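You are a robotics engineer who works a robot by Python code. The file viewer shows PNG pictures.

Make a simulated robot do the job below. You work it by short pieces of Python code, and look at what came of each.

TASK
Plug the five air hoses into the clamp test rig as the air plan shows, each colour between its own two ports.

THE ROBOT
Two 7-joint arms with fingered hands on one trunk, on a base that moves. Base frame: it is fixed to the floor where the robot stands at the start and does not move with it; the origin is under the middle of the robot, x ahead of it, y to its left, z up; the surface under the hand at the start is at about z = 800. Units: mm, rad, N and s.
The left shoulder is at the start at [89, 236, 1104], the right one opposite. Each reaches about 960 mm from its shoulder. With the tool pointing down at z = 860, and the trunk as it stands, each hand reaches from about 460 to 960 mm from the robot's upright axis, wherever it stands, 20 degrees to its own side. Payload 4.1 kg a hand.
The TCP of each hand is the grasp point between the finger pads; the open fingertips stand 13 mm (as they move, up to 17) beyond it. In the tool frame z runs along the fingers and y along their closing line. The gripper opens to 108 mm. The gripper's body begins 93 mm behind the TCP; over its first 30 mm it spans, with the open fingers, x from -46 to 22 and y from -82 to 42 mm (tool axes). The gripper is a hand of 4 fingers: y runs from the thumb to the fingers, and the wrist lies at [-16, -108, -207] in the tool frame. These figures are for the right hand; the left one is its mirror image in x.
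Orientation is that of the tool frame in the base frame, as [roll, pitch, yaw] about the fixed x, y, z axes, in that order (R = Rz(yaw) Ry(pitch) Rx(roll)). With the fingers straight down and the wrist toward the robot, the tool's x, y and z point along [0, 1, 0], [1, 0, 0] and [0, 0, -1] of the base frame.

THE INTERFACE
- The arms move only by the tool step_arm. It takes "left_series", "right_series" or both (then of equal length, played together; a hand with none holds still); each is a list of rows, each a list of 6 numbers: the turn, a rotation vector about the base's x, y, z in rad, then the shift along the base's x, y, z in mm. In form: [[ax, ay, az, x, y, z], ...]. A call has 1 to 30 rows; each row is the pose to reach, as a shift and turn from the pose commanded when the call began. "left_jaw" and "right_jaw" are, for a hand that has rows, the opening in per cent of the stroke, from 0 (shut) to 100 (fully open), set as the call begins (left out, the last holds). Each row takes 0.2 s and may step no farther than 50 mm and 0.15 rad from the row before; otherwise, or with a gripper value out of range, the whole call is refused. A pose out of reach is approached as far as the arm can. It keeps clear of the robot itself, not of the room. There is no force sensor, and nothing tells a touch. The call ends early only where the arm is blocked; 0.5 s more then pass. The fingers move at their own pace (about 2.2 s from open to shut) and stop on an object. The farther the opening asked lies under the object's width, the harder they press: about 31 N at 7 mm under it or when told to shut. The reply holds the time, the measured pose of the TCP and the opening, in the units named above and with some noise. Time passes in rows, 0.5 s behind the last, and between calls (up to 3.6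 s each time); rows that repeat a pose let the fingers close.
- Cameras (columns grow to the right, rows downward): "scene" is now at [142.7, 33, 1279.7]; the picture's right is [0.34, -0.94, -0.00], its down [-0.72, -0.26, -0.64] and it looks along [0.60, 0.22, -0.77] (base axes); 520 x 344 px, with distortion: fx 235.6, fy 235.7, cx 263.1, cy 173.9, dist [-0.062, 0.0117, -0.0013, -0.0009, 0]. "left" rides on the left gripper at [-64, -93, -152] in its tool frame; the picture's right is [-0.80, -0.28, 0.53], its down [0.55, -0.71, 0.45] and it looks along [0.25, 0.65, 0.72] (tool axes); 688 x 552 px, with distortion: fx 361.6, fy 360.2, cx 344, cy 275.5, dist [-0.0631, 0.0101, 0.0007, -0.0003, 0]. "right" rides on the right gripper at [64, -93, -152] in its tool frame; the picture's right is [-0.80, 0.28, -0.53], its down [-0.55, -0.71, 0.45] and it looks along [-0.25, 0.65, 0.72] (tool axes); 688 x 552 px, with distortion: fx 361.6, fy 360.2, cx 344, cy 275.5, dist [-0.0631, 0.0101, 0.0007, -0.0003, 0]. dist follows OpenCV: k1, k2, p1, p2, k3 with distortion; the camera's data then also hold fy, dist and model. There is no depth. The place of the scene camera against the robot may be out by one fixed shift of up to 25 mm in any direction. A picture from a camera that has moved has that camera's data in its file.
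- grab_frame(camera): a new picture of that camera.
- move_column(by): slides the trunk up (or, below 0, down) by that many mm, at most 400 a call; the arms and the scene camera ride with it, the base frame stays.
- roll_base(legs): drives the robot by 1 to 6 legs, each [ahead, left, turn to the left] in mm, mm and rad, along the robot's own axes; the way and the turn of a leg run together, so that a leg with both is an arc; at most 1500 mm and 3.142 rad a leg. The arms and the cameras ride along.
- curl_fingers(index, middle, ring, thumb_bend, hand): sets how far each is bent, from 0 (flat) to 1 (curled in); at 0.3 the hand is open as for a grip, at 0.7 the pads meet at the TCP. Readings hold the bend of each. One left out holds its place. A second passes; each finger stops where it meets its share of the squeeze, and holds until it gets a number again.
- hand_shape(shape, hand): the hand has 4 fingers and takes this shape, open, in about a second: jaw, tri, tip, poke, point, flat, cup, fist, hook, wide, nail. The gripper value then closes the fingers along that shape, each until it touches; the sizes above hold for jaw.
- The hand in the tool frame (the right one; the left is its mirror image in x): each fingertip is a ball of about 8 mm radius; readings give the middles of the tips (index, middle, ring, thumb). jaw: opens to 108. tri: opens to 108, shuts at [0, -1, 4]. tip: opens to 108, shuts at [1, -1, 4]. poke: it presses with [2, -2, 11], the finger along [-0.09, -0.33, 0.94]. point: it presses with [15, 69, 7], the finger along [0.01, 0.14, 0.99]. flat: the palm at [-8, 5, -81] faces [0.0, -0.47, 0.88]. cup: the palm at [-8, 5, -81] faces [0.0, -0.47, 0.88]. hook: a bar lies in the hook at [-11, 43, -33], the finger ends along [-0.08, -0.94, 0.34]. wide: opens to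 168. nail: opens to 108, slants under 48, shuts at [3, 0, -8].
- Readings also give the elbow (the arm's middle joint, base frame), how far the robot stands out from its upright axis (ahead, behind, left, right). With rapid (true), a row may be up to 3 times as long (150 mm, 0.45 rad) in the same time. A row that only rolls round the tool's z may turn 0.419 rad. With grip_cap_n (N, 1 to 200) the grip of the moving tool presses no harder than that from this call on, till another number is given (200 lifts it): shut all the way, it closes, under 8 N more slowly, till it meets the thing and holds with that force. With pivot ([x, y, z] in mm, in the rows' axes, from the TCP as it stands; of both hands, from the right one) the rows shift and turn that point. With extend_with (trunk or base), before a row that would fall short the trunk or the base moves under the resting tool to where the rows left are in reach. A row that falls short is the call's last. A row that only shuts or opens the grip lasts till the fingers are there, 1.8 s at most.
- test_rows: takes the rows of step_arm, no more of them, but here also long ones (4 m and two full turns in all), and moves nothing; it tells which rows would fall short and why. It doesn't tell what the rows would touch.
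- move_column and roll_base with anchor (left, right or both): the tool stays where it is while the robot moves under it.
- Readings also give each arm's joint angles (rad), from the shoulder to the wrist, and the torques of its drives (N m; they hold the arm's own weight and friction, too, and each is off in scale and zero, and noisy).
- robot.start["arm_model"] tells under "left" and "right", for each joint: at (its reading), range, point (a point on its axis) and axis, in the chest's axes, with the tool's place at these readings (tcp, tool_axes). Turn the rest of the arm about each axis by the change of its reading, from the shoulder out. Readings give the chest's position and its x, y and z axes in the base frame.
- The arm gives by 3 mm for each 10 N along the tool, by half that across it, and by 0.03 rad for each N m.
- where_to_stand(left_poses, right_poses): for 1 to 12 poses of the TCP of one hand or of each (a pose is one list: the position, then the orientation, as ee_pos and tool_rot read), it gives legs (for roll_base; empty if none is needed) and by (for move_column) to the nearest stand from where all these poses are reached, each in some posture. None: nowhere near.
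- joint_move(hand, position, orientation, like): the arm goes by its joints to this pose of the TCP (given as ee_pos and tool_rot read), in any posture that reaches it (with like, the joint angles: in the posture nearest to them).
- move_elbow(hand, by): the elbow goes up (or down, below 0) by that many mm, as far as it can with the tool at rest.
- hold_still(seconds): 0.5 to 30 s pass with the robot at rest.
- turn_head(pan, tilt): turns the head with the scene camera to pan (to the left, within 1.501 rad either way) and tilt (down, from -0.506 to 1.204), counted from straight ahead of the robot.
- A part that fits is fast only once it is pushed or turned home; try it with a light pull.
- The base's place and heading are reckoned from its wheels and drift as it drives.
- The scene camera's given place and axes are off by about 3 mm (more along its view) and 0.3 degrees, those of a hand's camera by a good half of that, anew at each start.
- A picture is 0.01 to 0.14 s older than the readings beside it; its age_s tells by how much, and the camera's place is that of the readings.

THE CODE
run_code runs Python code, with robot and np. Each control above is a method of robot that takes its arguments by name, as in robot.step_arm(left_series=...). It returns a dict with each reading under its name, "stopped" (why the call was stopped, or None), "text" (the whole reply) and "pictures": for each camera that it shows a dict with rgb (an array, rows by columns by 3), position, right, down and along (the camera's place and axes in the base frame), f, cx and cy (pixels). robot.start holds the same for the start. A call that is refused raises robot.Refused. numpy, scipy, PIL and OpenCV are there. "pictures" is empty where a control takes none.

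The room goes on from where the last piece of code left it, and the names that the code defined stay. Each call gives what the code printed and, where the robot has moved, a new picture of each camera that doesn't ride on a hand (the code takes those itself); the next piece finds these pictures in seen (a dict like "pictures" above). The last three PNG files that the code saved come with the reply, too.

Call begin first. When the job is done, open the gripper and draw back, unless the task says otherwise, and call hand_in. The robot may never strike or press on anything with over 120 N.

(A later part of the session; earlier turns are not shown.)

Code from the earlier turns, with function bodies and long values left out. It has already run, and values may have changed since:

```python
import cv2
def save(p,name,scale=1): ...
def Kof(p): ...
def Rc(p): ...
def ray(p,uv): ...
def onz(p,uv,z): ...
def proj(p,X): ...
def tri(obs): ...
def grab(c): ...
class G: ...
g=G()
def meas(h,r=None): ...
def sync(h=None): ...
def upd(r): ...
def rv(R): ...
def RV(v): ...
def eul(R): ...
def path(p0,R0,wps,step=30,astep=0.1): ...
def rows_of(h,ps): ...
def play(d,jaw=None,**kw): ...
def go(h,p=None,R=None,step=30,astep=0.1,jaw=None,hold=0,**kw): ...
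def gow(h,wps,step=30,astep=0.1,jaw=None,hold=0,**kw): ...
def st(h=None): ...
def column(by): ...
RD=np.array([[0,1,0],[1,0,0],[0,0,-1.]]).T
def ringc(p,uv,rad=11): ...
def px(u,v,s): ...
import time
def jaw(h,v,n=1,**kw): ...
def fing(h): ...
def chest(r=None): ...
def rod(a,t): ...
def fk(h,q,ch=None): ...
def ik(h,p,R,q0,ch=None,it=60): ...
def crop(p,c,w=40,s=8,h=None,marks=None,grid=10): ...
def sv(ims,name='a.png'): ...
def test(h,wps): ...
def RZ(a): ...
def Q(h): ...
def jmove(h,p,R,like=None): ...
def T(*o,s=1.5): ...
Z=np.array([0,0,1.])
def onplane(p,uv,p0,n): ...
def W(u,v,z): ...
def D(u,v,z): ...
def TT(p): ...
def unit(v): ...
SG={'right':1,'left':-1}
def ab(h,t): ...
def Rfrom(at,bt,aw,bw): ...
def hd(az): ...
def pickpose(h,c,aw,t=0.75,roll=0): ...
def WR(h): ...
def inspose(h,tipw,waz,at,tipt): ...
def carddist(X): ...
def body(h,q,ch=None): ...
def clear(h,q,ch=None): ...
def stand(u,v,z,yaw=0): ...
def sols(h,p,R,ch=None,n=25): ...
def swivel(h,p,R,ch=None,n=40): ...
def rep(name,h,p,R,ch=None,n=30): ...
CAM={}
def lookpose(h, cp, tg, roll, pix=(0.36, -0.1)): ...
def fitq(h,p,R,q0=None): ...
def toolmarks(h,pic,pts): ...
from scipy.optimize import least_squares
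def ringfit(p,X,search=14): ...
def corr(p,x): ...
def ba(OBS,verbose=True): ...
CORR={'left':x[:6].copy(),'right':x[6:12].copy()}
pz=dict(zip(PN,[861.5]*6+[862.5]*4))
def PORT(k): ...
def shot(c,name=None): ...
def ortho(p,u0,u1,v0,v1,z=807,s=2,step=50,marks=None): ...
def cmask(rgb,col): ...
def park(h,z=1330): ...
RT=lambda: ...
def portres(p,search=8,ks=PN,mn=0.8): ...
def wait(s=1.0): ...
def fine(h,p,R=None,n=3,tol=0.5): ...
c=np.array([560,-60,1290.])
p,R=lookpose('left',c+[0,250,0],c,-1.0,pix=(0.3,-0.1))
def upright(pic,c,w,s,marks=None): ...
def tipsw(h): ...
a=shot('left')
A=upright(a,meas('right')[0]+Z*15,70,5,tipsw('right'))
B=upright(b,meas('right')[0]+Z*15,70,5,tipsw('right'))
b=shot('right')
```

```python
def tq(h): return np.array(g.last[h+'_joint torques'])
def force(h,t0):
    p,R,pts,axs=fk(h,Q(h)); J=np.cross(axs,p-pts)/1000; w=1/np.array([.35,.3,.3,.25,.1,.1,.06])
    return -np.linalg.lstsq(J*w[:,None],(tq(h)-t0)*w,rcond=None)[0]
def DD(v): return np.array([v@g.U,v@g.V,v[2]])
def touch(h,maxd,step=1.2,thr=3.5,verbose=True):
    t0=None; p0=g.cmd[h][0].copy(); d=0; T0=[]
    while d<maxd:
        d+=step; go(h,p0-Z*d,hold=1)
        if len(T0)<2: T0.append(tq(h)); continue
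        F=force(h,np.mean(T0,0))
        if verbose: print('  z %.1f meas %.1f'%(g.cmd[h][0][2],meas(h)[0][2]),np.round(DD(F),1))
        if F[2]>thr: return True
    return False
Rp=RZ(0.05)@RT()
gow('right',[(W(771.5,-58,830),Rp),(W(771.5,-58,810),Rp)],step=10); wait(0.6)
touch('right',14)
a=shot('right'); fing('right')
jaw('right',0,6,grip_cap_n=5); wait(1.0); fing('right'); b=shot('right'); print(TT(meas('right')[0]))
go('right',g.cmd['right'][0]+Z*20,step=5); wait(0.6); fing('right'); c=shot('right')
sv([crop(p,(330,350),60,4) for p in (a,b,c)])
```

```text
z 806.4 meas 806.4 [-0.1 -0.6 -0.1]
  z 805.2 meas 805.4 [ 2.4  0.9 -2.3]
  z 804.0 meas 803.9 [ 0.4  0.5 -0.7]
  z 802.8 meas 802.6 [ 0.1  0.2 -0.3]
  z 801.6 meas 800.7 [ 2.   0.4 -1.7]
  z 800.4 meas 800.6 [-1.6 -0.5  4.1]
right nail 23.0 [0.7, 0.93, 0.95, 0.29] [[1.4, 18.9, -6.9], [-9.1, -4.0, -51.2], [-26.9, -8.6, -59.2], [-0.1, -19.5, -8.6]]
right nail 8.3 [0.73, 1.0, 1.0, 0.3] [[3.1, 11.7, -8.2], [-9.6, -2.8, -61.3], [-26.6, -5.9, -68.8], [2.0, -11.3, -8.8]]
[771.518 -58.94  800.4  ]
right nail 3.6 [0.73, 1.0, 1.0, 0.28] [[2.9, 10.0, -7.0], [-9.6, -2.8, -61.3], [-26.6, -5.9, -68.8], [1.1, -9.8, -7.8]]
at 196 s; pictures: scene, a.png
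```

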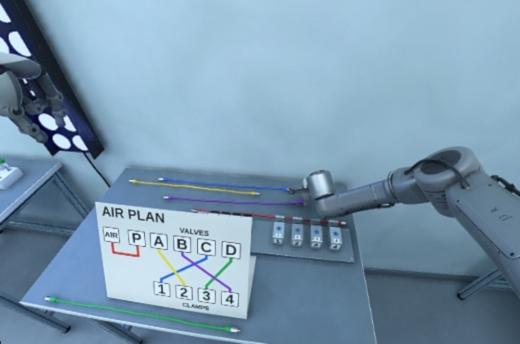

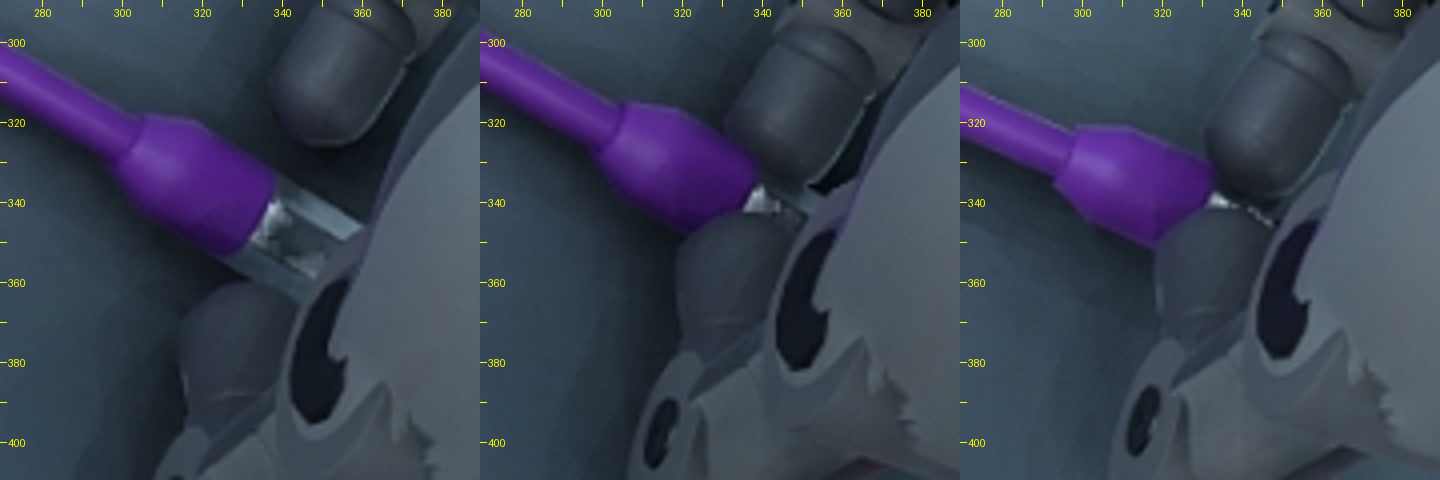

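```python
wait(3); fing('right'); a=shot('right')
go('right',g.cmd['right'][0]+Z*40,step=8); wait(2); fing('right'); b=shot('right')
sv([crop(p,(330,350),60,4) for p in (a,b)])
c=meas('right')[0]
for off in [D(0,280,190),D(-40,250,220),D(-150,100,250)]:
  for roll in np.arange(-2,2.1,0.5):
    p,R=lookpose('left',c+off,c,roll); q,ok,m=fitq('left',p,R)
    if ok: print(DD(off),roll,TT(p),ok,round(m,2),np.round(clear('left',q)),q)
```

```text
right nail 4.0 [0.73, 1.0, 1.0, 0.28] [[2.9, 10.0, -7.0], [-9.6, -2.8, -61.3], [-26.6, -5.9, -68.8], [2.7, -9.6, -9.1]]
right nail 3.9 [0.73, 1.0, 1.0, 0.28] [[2.9, 10.0, -7.0], [-9.6, -2.8, -61.3], [-26.6, -5.9, -68.8], [2.7, -9.6, -9.1]]
[ -0. 280. 190.] 2.0 [ 760.525   35.069 1019.529] True 0.05 [106. 107.] [ 1.245  0.408 -1.175  0.811  2.402 -1.113  2.95 ]
[-40. 250. 220.] -2.0 [694.029  94.594 921.971] True 0.76 [ -1. 140.] [ 0.903  0.362 -0.72   0.965  1.539 -1.167  0.962]
[-40. 250. 220.] 1.0 [ 817.668   39.331 1007.25 ] True 0.43 [130.  74.] [ 1.317  0.184 -0.908  0.468  2.001 -1.077 -2.195]
[-40. 250. 220.] 1.5 [ 787.842   19.5   1024.362] True 0.58 [114. 103.] [ 1.221  0.386 -1.055  0.989  2.004 -0.923 -2.422]
[-40. 250. 220.] 2.0 [ 749.317   10.498 1027.587] True 0.19 [162. 141.] [ 1.637  0.417 -2.374  1.178  0.748  0.706 -0.946]
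[-150.  100.  250.] -2.0 [635.193 -30.8   935.68 ] True 0.53 [-11. 255.] [ 0.566  0.128 -0.787  1.647  0.377 -1.376  2.428]
[-150.  100.  250.] -1.5 [642.806   6.731 925.235] True 0.64 [-12. 232.] [ 0.629  0.242 -0.834  1.626  0.445 -1.311  1.974]
[-150.  100.  250.] -1.0 [665.706  39.144 926.01 ] True 0.74 [ -1. 192.] [ 0.743  0.339 -0.918  1.563  0.531 -1.209  1.541]
[-150.  100.  250.] -0.5 [698.286  58.504 937.814] True 0.77 [ 21. 150.] [ 0.858  0.367 -0.976  1.47   0.595 -1.119  1.073]
[-150.  100.  250.] 0.0 [732.571  60.07  957.758] True 0.8 [ 59. 118.] [ 1.028  0.4   -1.146  1.383  0.702 -0.978  0.686]
[-150.  100.  250.] 0.5 [760.164  43.459 980.959] True 0.77 [ 88. 102.] [ 1.141  0.367 -1.236  1.312  0.767 -0.895  0.249]
[-150.  100.  250.] 1.0 [ 774.312   12.738 1001.736] True 0.74 [114. 108.] [ 1.244  0.335 -1.353  1.288  0.826 -0.816 -0.148]
[-150.  100.  250.] 1.5 [ 771.55   -24.572 1015.003] True 0.7 [117. 132.] [ 1.268  0.294 -1.378  1.314  0.822 -0.814 -0.58 ]
[-150.  100.  250.] 2.0 [ 752.554  -59.335 1017.51 ] True 0.67 [106. 164.] [ 1.247  0.272 -1.384  1.387  0.786 -0.848 -1.015]
at 202 s; pictures: scene, a.png
```

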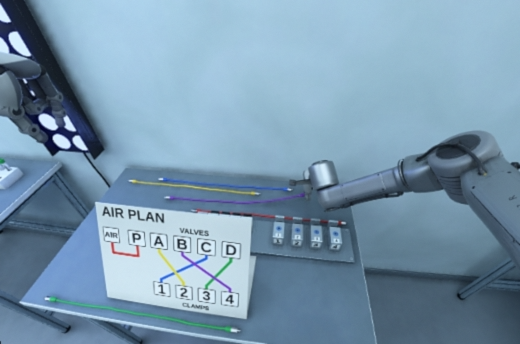

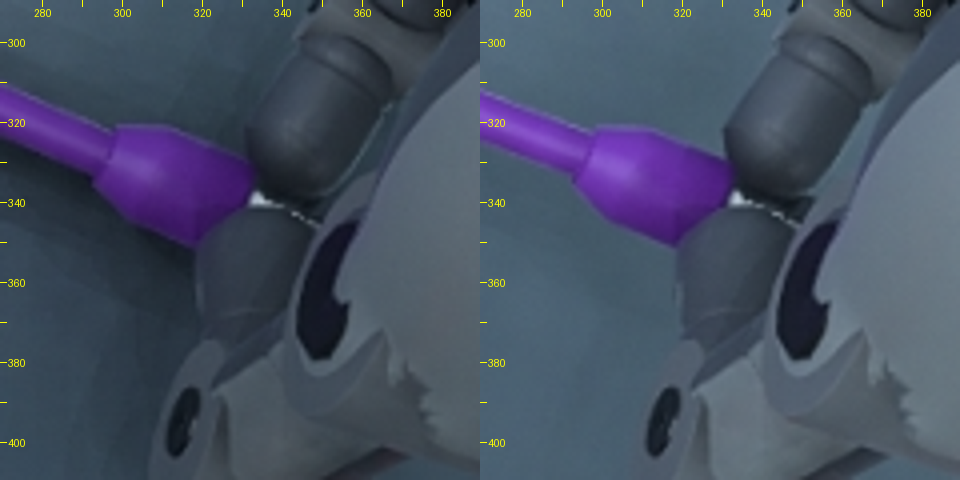

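```python
def clr(h): return np.round(clear(h,Q(h)))
def sgo(h,wps,seg=60,minc=15,step=25,astep=0.1):
    """go along waypoints in short pieces, checking the clearance to card and wall after each"""
    ps=path(*g.cmd[h],wps,step,astep); n=max(1,int(seg/step))
    for i in range(0,len(ps),n):
        part=ps[i:i+n]
        q,ok=ik(h,*part[-1],Q(h)); c=clear(h,q); c0=clear(h,Q(h))
        if (c[0]<minc and c[0]<c0[0]) or (c[1]<0 and c[1]<c0[1]): print('too near',h,np.round(c),np.round(c0),TT(part[-1][0])); return False
        if not play({h:part}): return False
    return True
go('right',W(760,-40,1000),step=15); fing('right')
c=meas('right')[0]
p,R=lookpose('left',c+D(-130,230,100),c,0.5); q,ok,m=fitq('left',p,R); print(TT(p),ok,m,clear('left',q))
sgo('left',[(p+D(-50,150,130),R),(p,R)]); wait(1); st(); print(clr('left'))
a=shot('left'); b=shot('right'); fing('right')
sv([upright(a,c+Z*10,60,5,tipsw('right')),crop(b,(330,350),60,4)]); save(a,'b.png',1)
```

```text
right nail 3.9 [0.73, 1.0, 1.0, 0.28] [[3.7, 10.0, -7.7], [-9.6, -2.8, -61.3], [-26.6, -5.9, -68.8], [2.7, -9.6, -9.1]]
[ 779.23    82.652 1054.489] True 0.8665220515177106 (np.float64(110.83414284533586), np.float64(110.05780151455701))
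left [ 783.6   -7.1 1056.1] [ 2.55  -0.384  0.341] w 30.8 q [ 0.948  0.581 -0.878  1.435  1.602 -0.463 -0.96 ] elb [403.4, 375.8, 1184.4] err [0.041 1.054 1.611] [ 0.003  0.002 -0.004]
right [ 751.  -130.   998.7] [-3.138  0.003  1.503] w 3.9 q [ 1.541  0.735 -1.981  1.635  0.778 -0.833  1.806] elb [451.6, -367.9, 1383.4] err [ 0.747 -2.247 -1.3  ] [-0.003  0.004 -0.002]
[ 63. 113.]
right nail 3.9 [0.73, 1.0, 1.0, 0.28] [[3.7, 10.0, -7.7], [-9.6, -2.8, -61.3], [-26.6, -5.9, -68.8], [2.7, -9.6, -9.1]]
at 221 s; pictures: scene, a.png, b.png
```

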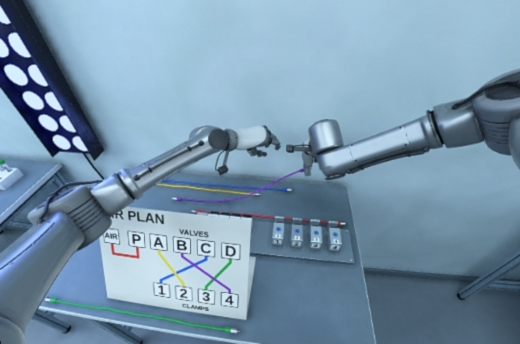

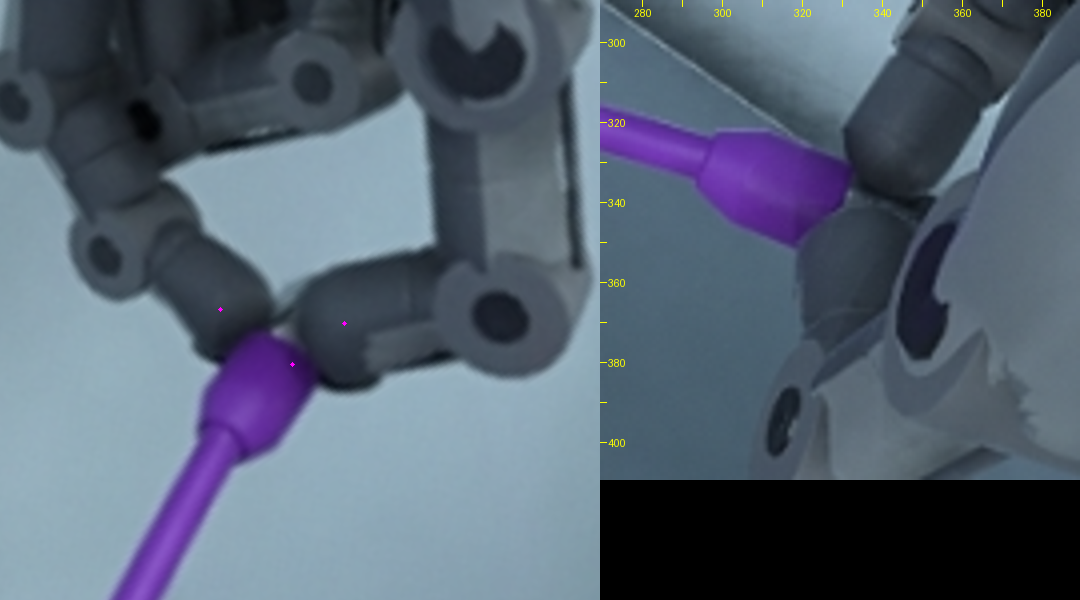

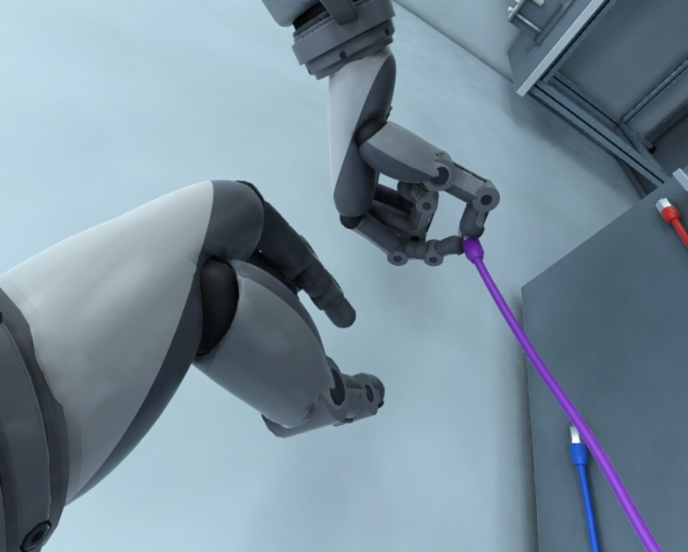

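```python
go('right',W(765,-50,820),step=15); wait(0.5)
ims=[crop(shot('right'),(325,340),45,4)]
for cap in [9,14,20,30]:
    jaw('right',0,4,grip_cap_n=cap); wait(1.5); print(cap); fing('right'); ims.append(crop(shot('right'),(325,340),45,4))
    if g.last['right_grip_width']<0.5: break
sv(ims)
```

```text
9
right nail 3.5 [0.73, 1.0, 1.0, 0.28] [[3.7, 10.0, -7.7], [-9.0, -2.1, -63.7], [-27.0, -5.4, -71.0], [1.9, -9.8, -9.9]]
14
right nail 2.8 [0.73, 1.0, 1.0, 0.28] [[5.6, 9.5, -7.4], [-9.0, -2.1, -63.7], [-27.0, -5.4, -71.0], [1.6, -10.1, -7.3]]
20
right nail 2.2 [0.73, 1.0, 1.0, 0.26] [[4.7, 10.4, -6.6], [-9.0, -2.1, -63.7], [-27.0, -5.4, -71.0], [1.6, -10.1, -7.3]]
30
right nail 1.6 [0.73, 1.0, 1.0, 0.23] [[2.8, 8.9, -7.3], [-9.7, -2.8, -62.1], [-27.0, -5.4, -71.0], [1.6, -10.1, -7.3]]
at 237 s; pictures: scene, a.png
```

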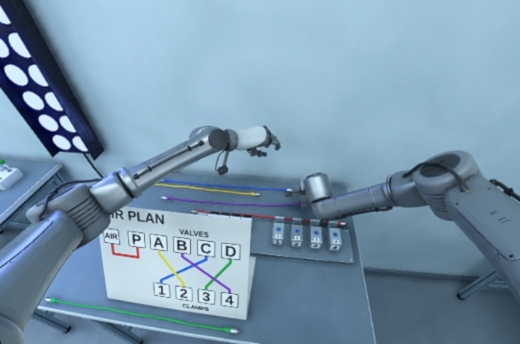

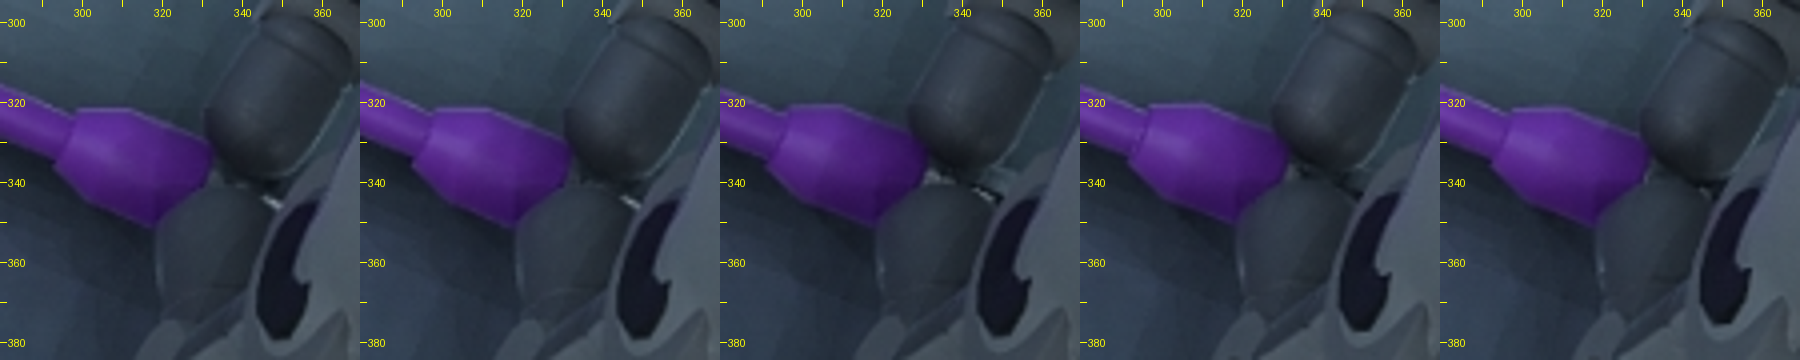

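```python
print(sgo('left',[(g.cmd['left'][0]+D(0,70,30),None)]))
Ri=RV(g.U*1.35)@RT()
print(sgo('right',[(W(750,-30,950),None),(W(740,-20,1000),Ri)],step=15,astep=0.08)); wait(1)
c=meas('right')[0]
p,R=lookpose('left',c+D(-60,250,90),c,0.5); q,ok,m=fitq('left',p,R); print(TT(p),ok,m,clear('left',q))
sgo('left',[(p,R)]); wait(1); st(); print(clr('left'))
a=shot('left','a'); b=shot('right','b'); fing('right')
sv([crop(a,proj(a,c)[0],50,6,marks=proj(a,tipsw('right'))),crop(b,(325,340),50,6)]); save(a,'b.png',1)
```

```text
True
True
[ 796.108   84.607 1050.384] True 0.7998780638063114 (np.float64(74.4121420061992), np.float64(92.27507230088008))
left [ 801.4   -8.5 1050.6] [ 2.521 -0.384  0.068] w 30.8 q [ 1.04   0.394 -0.59   0.93   1.986 -0.995 -1.625] elb [433.5, 301.9, 1195.2] err [ 0.851 -0.333  0.216] [ 0.001  0.002 -0.009]
right [ 733.3 -106.9 1001.2] [-3.126 -1.355  1.438] w 1.4 q [ 0.593  0.703 -0.969  1.384  0.255  0.154  2.093] elb [296.9, -444.3, 1105.6] err [ 0.596 -1.329  1.2  ] [ 0.005  0.003 -0.001]
[71. 94.]
right nail 1.4 [0.73, 1.0, 1.0, 0.31] [[2.8, 8.9, -7.3], [-9.7, -2.8, -62.1], [-27.0, -5.4, -71.0], [1.0, -9.4, -7.8]]
at 254 s; pictures: scene, a.png, b.png
```

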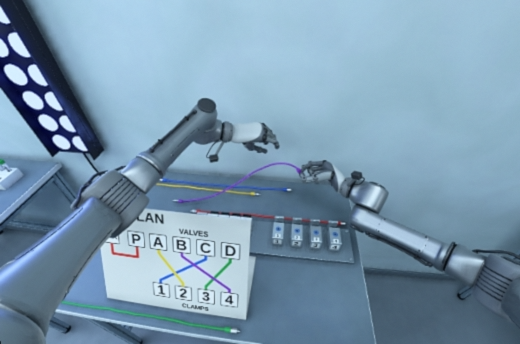

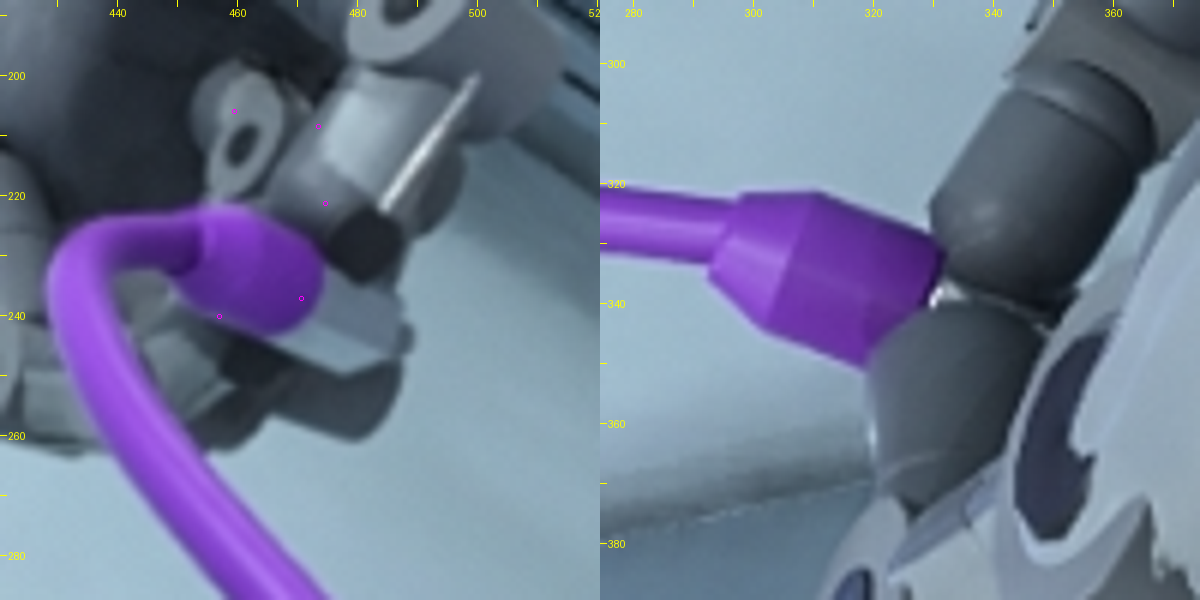

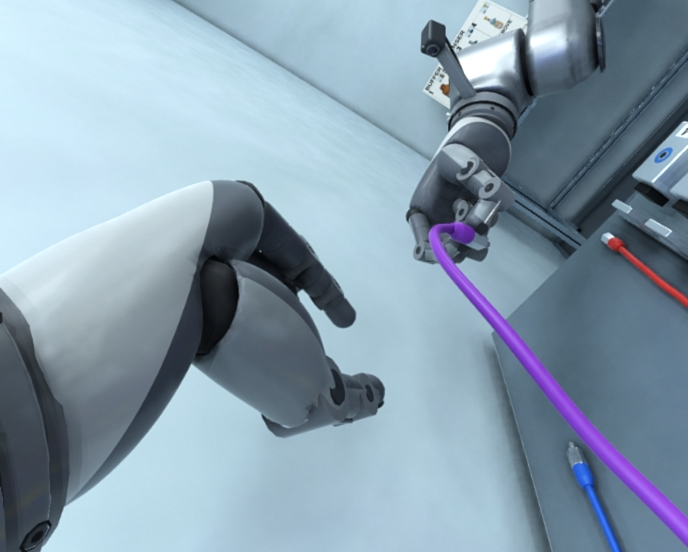

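```python
DIM=dict(R=6.8,L1=11.5,L2=18.5,r=4.3,hex=16.0,stem=9.0,rh=6.0,rs=2.7)
_an=np.linspace(0,2*np.pi,32,endpoint=False)
def circ3(c,a,r):
    e1=unit(np.cross(a,[0.3,0.5,0.81])); e2=np.cross(a,e1); return c+r*(np.cos(_an)[:,None]*e1+np.sin(_an)[:,None]*e2)
def hull(p,J,a,secs):
    return cv2.convexHull(proj(p,np.vstack([circ3(J+a*s,a,r) for s,r in secs])).astype(np.float32))
def bootsecs(d=None): d=d or DIM; return [(0,d['R']),(-d['L1'],d['R']),(-d['L2'],d['r'])]
def cpoints(p,col,uv,w):
    x0,y0=max(0,int(uv[0])-w),max(0,int(uv[1])-w); sub=p['rgb'][y0:int(uv[1])+w,x0:int(uv[0])+w]
    m=cmask(sub,col)>0.5; core=cv2.erode(m.astype(np.uint8),np.ones((3,3)))>0
    if core.sum()<5: return np.zeros((0,2))
    f=sub.astype(np.float32); ch=f-f.mean(2,keepdims=True)
    far=cv2.dilate(m.astype(np.uint8),np.ones((5,5)))==0
    fg=np.median(ch[core],0); bg=np.median(ch[far],0)
    d=unit(fg-bg); sc=ch@d
    def loc(mk):
        mk=mk.astype(np.float32); return (cv2.GaussianBlur(sc*mk,(0,0),2.5)+1e-4*np.median(sc[mk>0]))/(cv2.GaussianBlur(mk,(0,0),2.5)+1e-4)
    hi,lo=loc(core),loc(far); al=((sc-lo)/np.maximum(hi-lo,5)).astype(np.float32); al[far]=0; al[core]=1
    up=cv2.resize(al,None,fx=4,fy=4,interpolation=cv2.INTER_LINEAR)>0.5
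    cs,_=cv2.findContours(up.astype(np.uint8),cv2.RETR_EXTERNAL,cv2.CHAIN_APPROX_NONE)
    pts=np.vstack([c[::3,0] for c in cs if len(c)>30] or [np.zeros((0,2))]).astype(float)
    return (pts+.5)/4-.5+[x0,y0]
def sdist(H,pts): return np.array([-cv2.pointPolygonTest(H,(float(x),float(y)),True) for x,y in pts])
def fitplug(views,col,J0,a0,pts2=None,free=0.8,dims=False,prior=None,scales=(4,2,1,0.6,0.5)):
    """J: centre of the boot's front face, a: axis toward the tip; pts2: [(view index, s along the axis, uv)]"""
    J0=np.array(J0,float); a0=unit(a0); e1=unit(np.cross(a0,[0.3,0.5,0.81])); e2=np.cross(a0,e1); n=len(views)
    CP=[cpoints(p,col,proj(p,J0-a0*9)[0],int(30*361/np.linalg.norm(J0-p['position']))) for p in views]
    def un(x):
        d=dict(DIM)
        if dims: d.update(R=d['R']+x[-4],L1=d['L1']+x[-3],L2=d['L2']+x[-2],r=d['r']+x[-1])
        return J0+x[:3],unit(a0+x[3]/30*e1+x[4]/30*e2),[np.zeros(3)]+[x[5+3*i:8+3*i] for i in range(n-1)],d
    x=np.zeros(5+3*(n-1)+(4 if dims else 0))
    for sc in scales:
        J,a,o,d=un(x); sel=[]
        for i,p in enumerate(views):
            s=sdist(hull(p,J+o[i],a,bootsecs(d)),CP[i]); hs=sdist(hull(p,J+o[i],a,[(-d['L2']+0.5,3.8),(-45,9)]),CP[i])
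            sel.append(CP[i][(np.abs(s)<3*sc)&(hs>0)])
        def res(x):
            J,a,o,d=un(x); r=[]
            for i,p in enumerate(views):
                s=sdist(hull(p,J+o[i],a,bootsecs(d)),sel[i])/sc; r+=list(np.sign(s)*np.sqrt(np.log1p(s*s)))
                r+=list(o[i]/free)
            for i,s,uv in (pts2 or []): r+=list((proj(views[i],J+o[i]+a*s)[0]-uv)/0.3)
            r+=list(x[:3]/10)+list(x[3:5]/15)
            if prior: r+=list(prior(J,a))
            return np.array(r)
        def jac(x):
            return np.array([(res(x+e*0.03)-res(x-e*0.03))/0.06 for e in np.eye(len(x))]).T
        x=least_squares(res,x,jac,max_nfev=12).x
    J,a,o,d=un(x); return dict(J=J,a=a,o=o,d=d,n=[len(s) for s in sel],sel=sel,tip=J+a*(DIM['hex']+DIM['stem']))
def overlay(p,J,a,w=40,s=6,extra=None,c=None):
    c=proj(p,J+a*3)[0] if c is None else c; im=crop(p,c,w,s).copy(); o=np.array([int(round(c[0]))-w,int(round(c[1]))-w])
    for secs in [bootsecs(),[(0,DIM['rh']),(DIM['hex'],DIM['rh'])],[(DIM['hex'],DIM['rs']),(DIM['hex']+DIM['stem']-1,DIM['rs']),(DIM['hex']+DIM['stem'],1.5)]]:
        H=((hull(p,J,a,secs)[:,0]-o+.5)*s).astype(np.int32); cv2.polylines(im,[H],True,(0,255,255),1,cv2.LINE_AA)
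    for m in (extra if extra is not None else []):
        q=(np.array(m)-o+.5)*s; cv2.circle(im,(int(q[0]),int(q[1])),2,(255,0,255),-1)
    return im
pt,Rt=b['tool']
t0=time.time()
F=fitplug([b,a],'purple',pt+Rt@np.array([5,0,-2.]),Rt@np.array([-1,0,-0.2]),dims=True); print(time.time()-t0,F['n'],F['o'],F['d'])
print('J',Rt.T@(F['J']-pt),'a',Rt.T@F['a'])
sv([overlay(b,F['J'],F['a']),overlay(a,F['J']+F['o'][1],F['a'])])
```

```text
3.5283010005950928 [143, 96] [array([0., 0., 0.]), array([-0.412,  0.11 ,  1.259])] {'R': np.float64(6.252547935820461), 'L1': np.float64(11.14310458325967), 'L2': np.float64(33.38409376640941), 'r': np.float64(0.012674797169171192), 'hex': 16.0, 'stem': 9.0, 'rh': 6.0, 'rs': 2.7}
J [ 3.961  1.55  -2.313] a [-0.917  0.026 -0.397]
at 254 s; pictures: a.png
```

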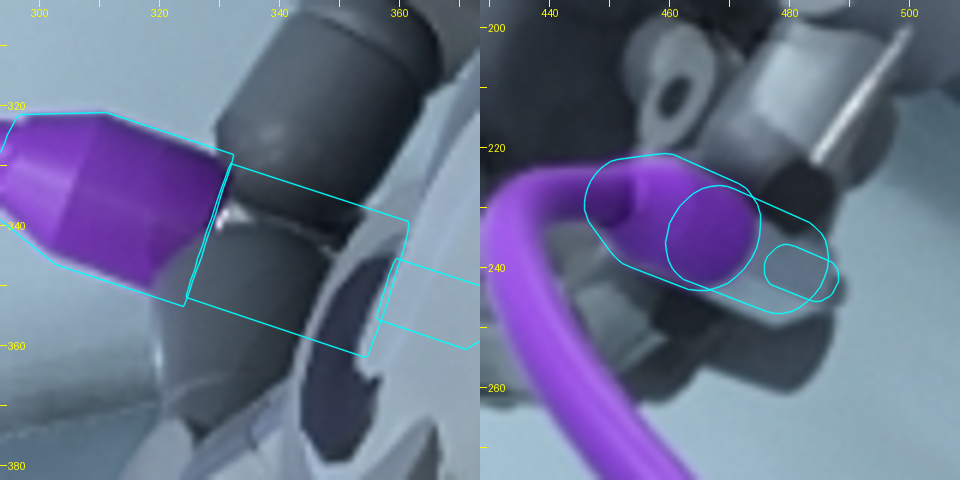

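```python
DIM.update(R=6.4,L1=11.2,L2=18.3,r=4.3)
print(sgo('left',[(g.cmd['left'][0]+D(-30,80,80),None)]))
Rl=RV(g.U*0.35)@RT()
print(sgo('right',[(W(765,-50,900),Rl),(W(770,-58,815),Rl)],step=15,astep=0.08)); wait(0.5)
touch('right',16,verbose=False); print(TT(g.cmd['right'][0]))
jaw('right',22,4); 
go('right',g.cmd['right'][0]+Z*30,step=8)
go('right',W(765,-90,880),RT()); wait(1)
b=shot('right')
def tableplug(p,col,J0,a0,z=806.4):
    return fitplug([p],col,J0,a0,prior=lambda J,a:[(J[2]-z)/0.1,a[2]/0.01])
sv([ortho(b,735,805,-105,5,s=5,step=10)])
```

```text
True
True
[770.  -58.  799.4]
at 282 s; pictures: scene, a.png
```

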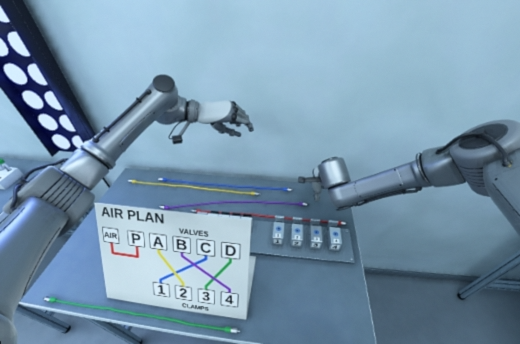

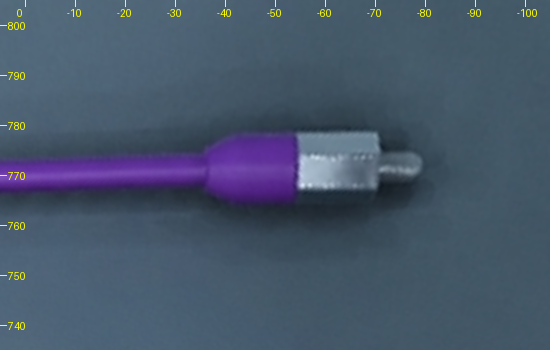

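```python
F=tableplug(b,'purple',W(772,-54,806.4),-g.V); print(TT(F['J']),DD(F['a']),F['n'])
GN={'right':np.array([1.8,0,-8.]),'left':np.array([-1.8,0,-8.])}
def pickR(h,aw,t):
    # t>0: tip toward the index side, t<0: toward the ring side
    at=np.array([SG[h]*np.sin(t),0,np.cos(t)]); up=np.array([0,0,-1.]); return Rfrom(at,up,aw,Z)
def at_(h,c,R,gc): return c-R@gc
R=pickR('right',F['a'],-1.05); c=F['J']-F['a']*5; c[2]=808.5
print(sgo('right',[(at_('right',c+Z*50,R,GN['right']),R),(at_('right',c+Z*8,R,GN['right']),R)],step=12)); wait(0.6); st('right')
touch('right',16)
print('ball centres',[TT(x) for x in tipsw('right')])
ims=[crop(shot('right'),(325,340),45,4)]
for cap in [5,10,20]:
    jaw('right',0,6,grip_cap_n=cap); wait(1.5); print(cap,TT(meas('right')[0])); fing('right'); ims.append(crop(shot('right'),(325,340),45,4))
    if g.last['right_grip_width']<0.5: break
go('right',g.cmd['right'][0]+Z*20,step=5); wait(1); fing('right'); ims.append(crop(shot('right'),(325,340),45,4))
sv(ims)
```

```text
[771.523 -53.979 806.367] [ 0.012 -1.     0.008] [90]
True
right [ 761.  -144.1  811. ] [3.14  0.523 1.464] w 23.1 q [ 1.237  0.202 -2.107  0.887  0.841 -1.049  1.513] elb [444.5, -214.6, 1210.3] err [ 0.982 -0.542  0.5  ] [ 0.005 -0.002 -0.002]
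  z 806.9 meas 805.8 [ 0.6  0.2 -0.6]
  z 805.7 meas 805.4 [0.3 0.  0.4]
  z 804.5 meas 804.4 [ 1.   0.4 -1. ]
  z 803.3 meas 803.1 [ 2.8 -0.8  0.1]
  z 802.1 meas 804.2 [ 0.8 -0.3  3.5]
ball centres [array([790.803, -47.333, 810.896]), array([768.347, -35.091, 853.273]), array([764.228, -47.704, 867.895]), array([751.213, -49.065, 812.465]), array([772.184, -53.426, 804.2  ])]
5 [772.868 -53.246 804.5  ]
right nail 6.2 [0.72, 1.0, 1.0, 0.29] [[2.2, 12.0, -7.0], [-9.0, -2.5, -62.7], [-26.5, -5.3, -69.5], [1.4, -10.7, -8.9]]
10 [772.868 -53.246 804.6  ]
right nail 6.0 [0.72, 0.97, 0.99, 0.29] [[2.2, 12.0, -7.0], [-10.1, -4.2, -57.6], [-26.7, -5.6, -65.5], [1.4, -10.7, -8.9]]
20 [772.868 -53.246 804.6  ]
right nail 5.9 [0.72, 0.96, 0.98, 0.29] [[2.2, 12.0, -7.0], [-10.4, -4.3, -55.8], [-27.2, -6.9, -63.6], [1.4, -10.7, -8.9]]
right nail 0.0 [0.74, 0.99, 1.0, 0.78] [[4.2, 5.8, -8.3], [-9.7, -3.8, -59.5], [-27.0, -7.4, -68.0], [2.1, -3.8, -9.0]]
at 302 s; pictures: scene, a.png
```

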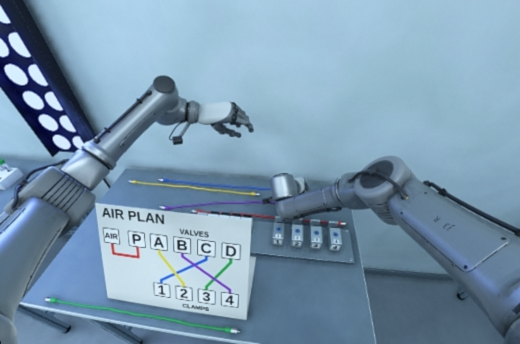

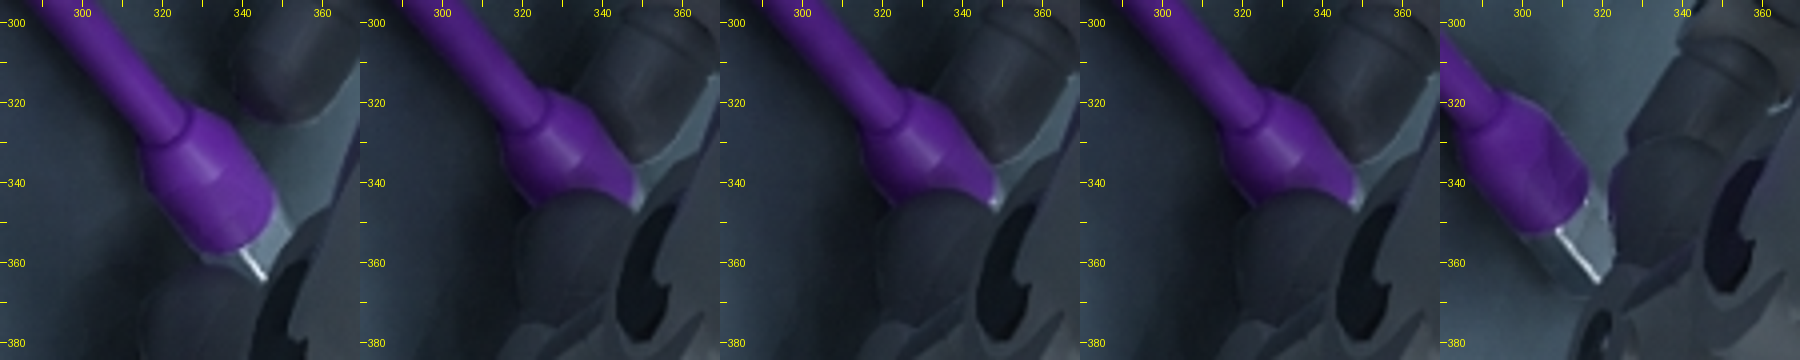

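```python
jaw('right',22,4,grip_cap_n=5)
go('right',g.cmd['right'][0]+Z*15+g.V*(-10),step=8); wait(1)
b=shot('right'); F=tableplug(b,'purple',F['J'],F['a']); print(TT(F['J']),DD(F['a']),F['n'])
R=pickR('right',F['a'],-1.05); c=F['J']+F['a']*4; c[2]=808.5
gow('right',[(at_('right',c+Z*20,R,GN['right']),R),(at_('right',c+Z*7,R,GN['right']),R)],step=8); wait(0.6)
touch('right',14,thr=8)
print('ball centres',[TT(x) for x in tipsw('right')]); fing('right')
ims=[overlay(b,F['J'],F['a'],45,4),crop(shot('right'),(325,340),45,4)]
jaw('right',0,6,grip_cap_n=5); wait(1.0); print(TT(meas('right')[0])); fing('right'); ims.append(crop(shot('right'),(325,340),45,4))
go('right',g.cmd['right'][0]+Z*20,step=5); wait(1); fing('right'); ims.append(crop(shot('right'),(325,340),45,4))
sv(ims)
```

```text
[774.453 -53.705 806.329] [ 0.027 -1.    -0.003] [101]
  z 805.8 meas 806.2 [-0.3  0.4  0.5]
  z 804.6 meas 804.8 [-0.2  0.1  0.5]
  z 803.4 meas 804.5 [0.6 0.2 0.2]
  z 802.2 meas 804.2 [ 0.1 -0.5  3.7]
  z 801.0 meas 803.9 [-0.1 -1.   5.7]
  z 799.8 meas 803.8 [-0.4 -0.9  8.6]
ball centres [array([795.706, -57.255, 809.858]), array([770.416, -46.922, 853.63 ]), array([767.214, -57.514, 869.345]), array([755.84 , -59.441, 811.695]), array([775.696, -63.688, 803.8  ])]
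right nail 23.1 [0.7, 0.93, 0.95, 0.29] [[2.2, 20.2, -8.1], [-9.9, -4.6, -51.7], [-26.8, -8.0, -60.2], [0.2, -19.7, -9.3]]
[775.586 -63.601 804.   ]
right nail 8.6 [0.72, 0.99, 1.0, 0.29] [[2.3, 14.2, -7.5], [-9.2, -3.5, -60.7], [-27.4, -6.2, -69.0], [1.4, -8.5, -8.5]]
right nail 0.0 [0.73, 0.98, 1.0, 0.28] [[2.9, 7.9, -6.1], [-9.0, -4.7, -58.8], [-26.9, -7.4, -66.5], [2.7, -4.2, -9.3]]
at 317 s; pictures: scene, a.png
```

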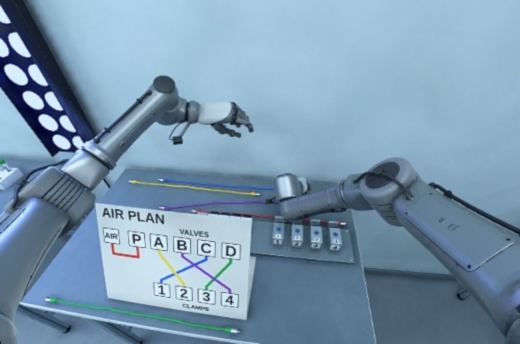

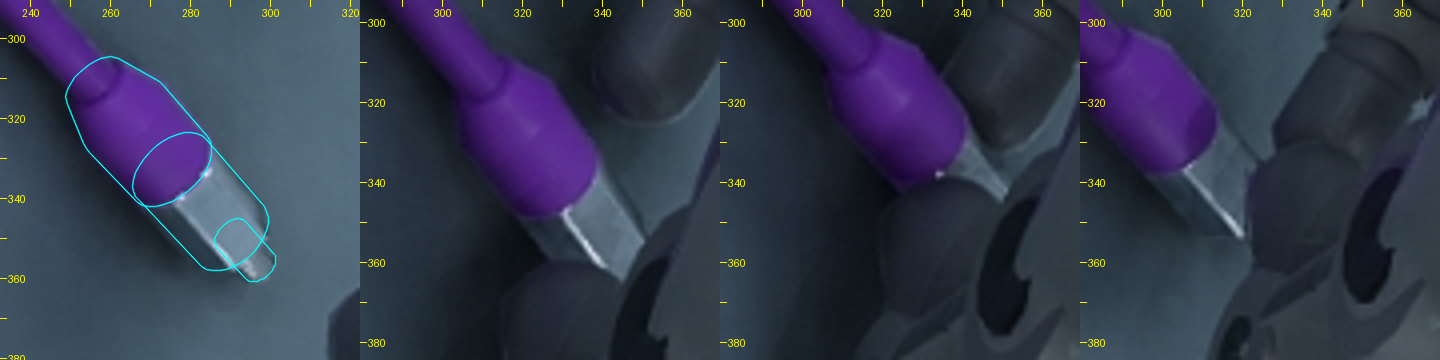

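```python
jaw('right',22,4,grip_cap_n=5)
go('right',g.cmd['right'][0]+Z*20+g.V*(-15),pickR('right',F['a'],-np.pi/2),step=8); wait(1)
b=shot('right'); F=tableplug(b,'purple',F['J'],F['a']); print(TT(F['J']),DD(F['a']),F['n'])
R=pickR('right',F['a'],-np.pi/2); c=F['J']+F['a']*4; c[2]=808.5
gow('right',[(at_('right',c+Z*20,R,GN['right']),R),(at_('right',c+Z*6,R,GN['right']),R)],step=8); wait(0.6)
touch('right',14,thr=3)
print('ball centres',[TT(x) for x in tipsw('right')]); fing('right')
ims=[overlay(b,F['J'],F['a'],45,4)]
jaw('right',0,6,grip_cap_n=5); wait(1.0); print(TT(meas('right')[0])); fing('right'); ims.append(crop(shot('right'),(325,340),45,4))
for dz in [4,4]:
    go('right',g.cmd['right'][0]+Z*dz,step=4); wait(1); fing('right'); ims.append(crop(shot('right'),(325,340),45,4))
sv(ims)
```

```text
[777.984 -51.956 806.348] [ 0.066 -0.998  0.007] [102]
  z 802.9 meas 802.5 [ 2.8  1.1 -2.6]
  z 801.7 meas 801.3 [ 3.4  1.3 -4. ]
  z 800.5 meas 801.5 [0.3 0.3 0.6]
  z 799.3 meas 801.1 [1.2 0.7 3.3]
ball centres [array([797.903, -53.888, 809.193]), array([775.098, -65.835, 852.064]), array([772.177, -84.384, 861.708]), array([758.112, -58.443, 810.485]), array([778.799, -57.487, 801.1  ])]
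right nail 25.3 [0.7, 0.93, 0.95, 0.3] [[2.3, 19.3, -8.1], [-8.5, -4.2, -50.9], [-26.9, -8.3, -60.4], [0.3, -20.7, -9.4]]
[779.086 -57.353 799.7  ]
right nail 9.0 [0.73, 0.99, 1.0, 0.3] [[2.8, 12.2, -7.9], [-8.8, -3.1, -61.1], [-27.3, -5.5, -69.2], [1.5, -12.2, -9.2]]
right nail 4.9 [0.73, 1.0, 1.0, 0.29] [[2.7, 10.1, -7.6], [-8.8, -3.1, -61.1], [-27.3, -5.5, -69.2], [2.0, -10.8, -8.2]]
right nail 4.9 [0.73, 1.0, 1.0, 0.29] [[2.7, 10.1, -7.6], [-8.8, -3.1, -61.1], [-27.3, -5.5, -69.2], [2.0, -10.8, -8.2]]
at 334 s; pictures: scene, a.png
```

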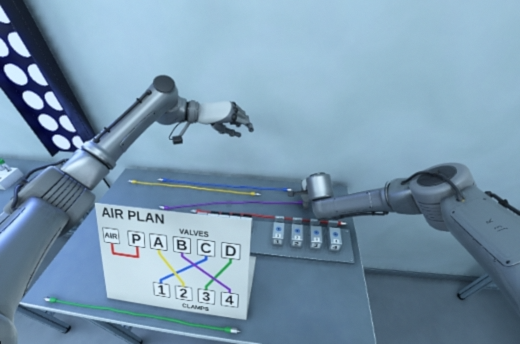

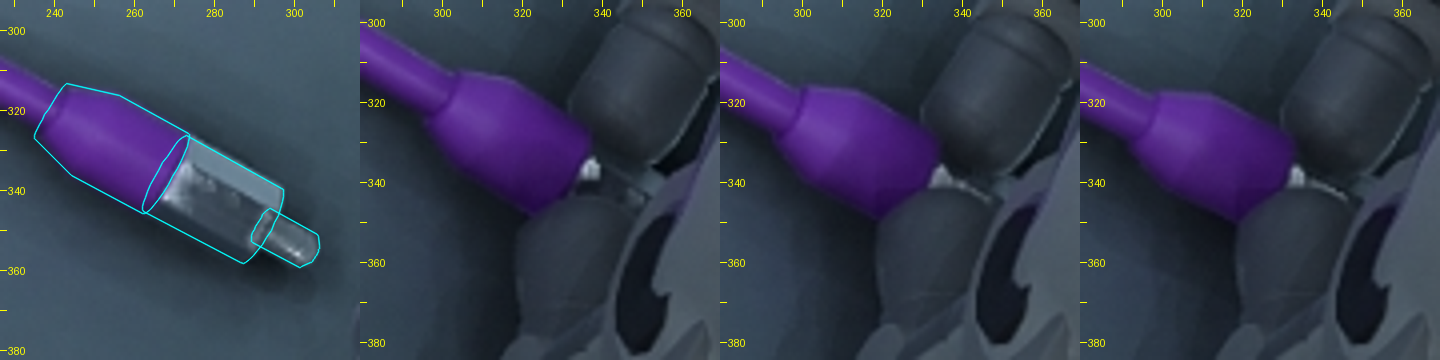

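```python
GP={'right':np.array([2.2,0,-3.]),'left':np.array([-2.2,0,-3.])}
def inhand(h,col,t0,p=None,J0=None):
    p=p or shot(h); pt,Rt=p['tool']; a0=np.array([SG[h]*np.sin(t0),0,np.cos(t0)]); J0=GP[h]-a0*4 if J0 is None else J0
    f=fitplug([p],col,pt+Rt@J0,Rt@a0,prior=lambda J,a:[((Rt.T@(J-pt))[1]-0.5)/0.3,(Rt.T@a)[1]/0.02])
    f['Jt']=Rt.T@(f['J']-pt); f['at']=Rt.T@f['a']; f['t']=np.arctan2(SG[h]*f['at'][0],f['at'][2]); f['p']=p
    return f
f=inhand('right','purple',-1.8); print(f['Jt'],np.degrees(f['t']),TT(f['J']))
c=g.cmd['right'][0]+g.cmd['right'][1]@GP['right']; print(TT(c)); aw=F['a']
ims=[]
for tt in [-80,-70,-60,-50]:
    R=pickR('right',aw,np.radians(tt)); go('right',at_('right',c,R,GP['right']),R,astep=0.04); wait(0.5); fing('right')
    f=inhand('right','purple',f['t']+0.12); print(tt,f['Jt'],np.degrees(f['t']),TT(f['J']),TT(meas('right')[0])-TT(g.cmd['right'][0])); ims.append(overlay(f['p'],f['J'],f['a'],45,4,c=(325,340)))
    if g.last['right_grip_width']<0.5: break
sv(ims)
```

```text
[ 4.741  0.826 -3.843] -101.11444613908739 [779.014 -51.643 808.229]
[778.224 -55.584 810.297]
right nail 4.9 [0.73, 1.0, 1.0, 0.29] [[2.7, 10.1, -7.6], [-8.8, -3.1, -61.1], [-27.3, -5.5, -69.2], [2.0, -10.8, -8.2]]
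-80 [ 4.646  0.71  -4.251] -99.16862960635177 [780.753 -52.583 808.427] [ 0.769 -0.669 -0.244]
right nail 4.8 [0.73, 1.0, 1.0, 0.29] [[3.7, 9.4, -7.6], [-8.8, -3.1, -61.1], [-27.3, -5.5, -69.2], [2.0, -10.8, -8.2]]
-70 [ 4.533  0.752 -3.875] -90.70415699785588 [778.916 -53.181 807.991] [ 0.626  0.725 -0.353]
right nail 4.9 [0.73, 1.0, 1.0, 0.29] [[2.8, 9.9, -8.0], [-8.8, -3.1, -61.1], [-27.3, -5.5, -69.2], [2.0, -10.8, -8.2]]
-60 [ 2.708  0.488 -4.658] -83.6089489083844 [779.373 -56.122 809.674] [0.442 0.711 0.276]
right nail 5.4 [0.73, 1.0, 1.0, 0.29] [[3.0, 11.1, -6.8], [-8.8, -3.1, -61.1], [-27.3, -5.5, -69.2], [1.7, -11.2, -8.9]]
-50 [ 2.962  0.959 -4.905] -70.74086396474088 [779.071 -55.352 808.797] [ 0.603 -0.575  0.46 ]
at 347 s; pictures: scene, a.png
```

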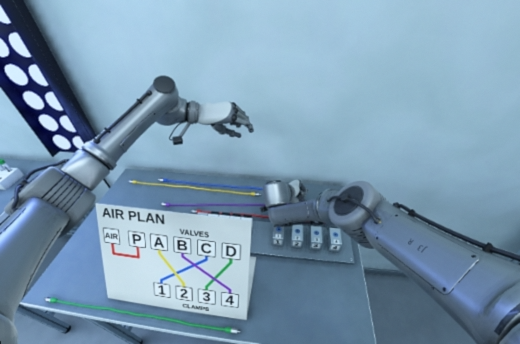

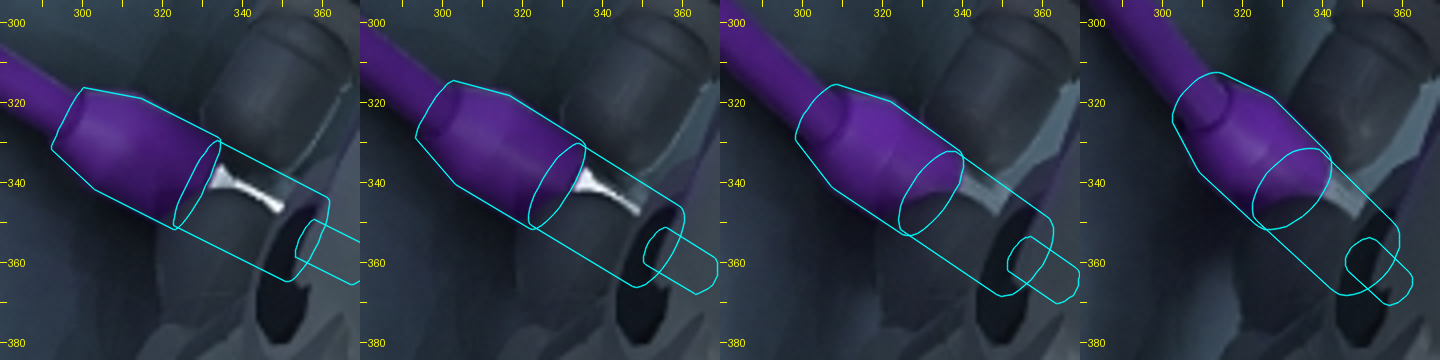

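```python
for h in CAM: CAM[h]=(np.array([64.*SG[h],-93,-152.3]),CAM[h][1])
CAM2={h:(CAM[h][0]+CAM[h][1]@CORR[h][:3],CAM[h][1]@RV(CORR[h][3:])) for h in CAM}; print(CAM2['right'][0],CAM2['left'][0])
GP={'right':np.array([2.2,0,-1.5]),'left':np.array([-2.2,0,-1.5])}
jaw('right',0,4,grip_cap_n=30); wait(1); fing('right')
f=inhand('right','purple',f['t']); print(f['Jt'],np.degrees(f['t']))
R=pickR('right',-g.V,np.radians(-70))
gow('right',[(g.cmd['right'][0]+Z*15,None),(W(778,-145,822),R)],step=10); wait(0.5)
f=inhand('right','purple',f['t']); print(f['Jt'],np.degrees(f['t'])); fing('right')
go('right',W(778,-145,812),step=5)
touch('right',14,verbose=False); print(TT(g.cmd['right'][0]))
jaw('right',22,4); go('right',g.cmd['right'][0]+Z*40,step=8)
gow('right',[(W(720,-150,1000),RT()),(W(600,-200,1200),RT())])
print(sgo('left',[(g.cmd['left'][0]+D(-60,100,120),None)])); park('left'); wait(1)
a=shot('right'); sv(ortho(a,520,920,-300,500,s=1.5))
```

```text
[  62.62   -92.675 -152.046] [ -63.982  -93.658 -152.249]
right nail 2.6 [0.72, 1.0, 1.0, 0.22] [[3.0, 11.1, -6.8], [-9.0, -2.1, -64.5], [-26.5, -4.7, -70.8], [1.4, -9.9, -7.1]]
[ 3.316  1.036 -3.123] -70.86318192004747
[ 5.979  0.5   -2.811] -70.86318192004747
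right nail 0.3 [0.75, 1.0, 1.0, 0.77] [[4.0, 4.6, -9.0], [-9.0, -2.1, -64.5], [-26.5, -4.7, -70.8], [2.5, -4.1, -10.2]]
[ 778. -145.  800.]
True
at 381 s; pictures: scene, a.png
```

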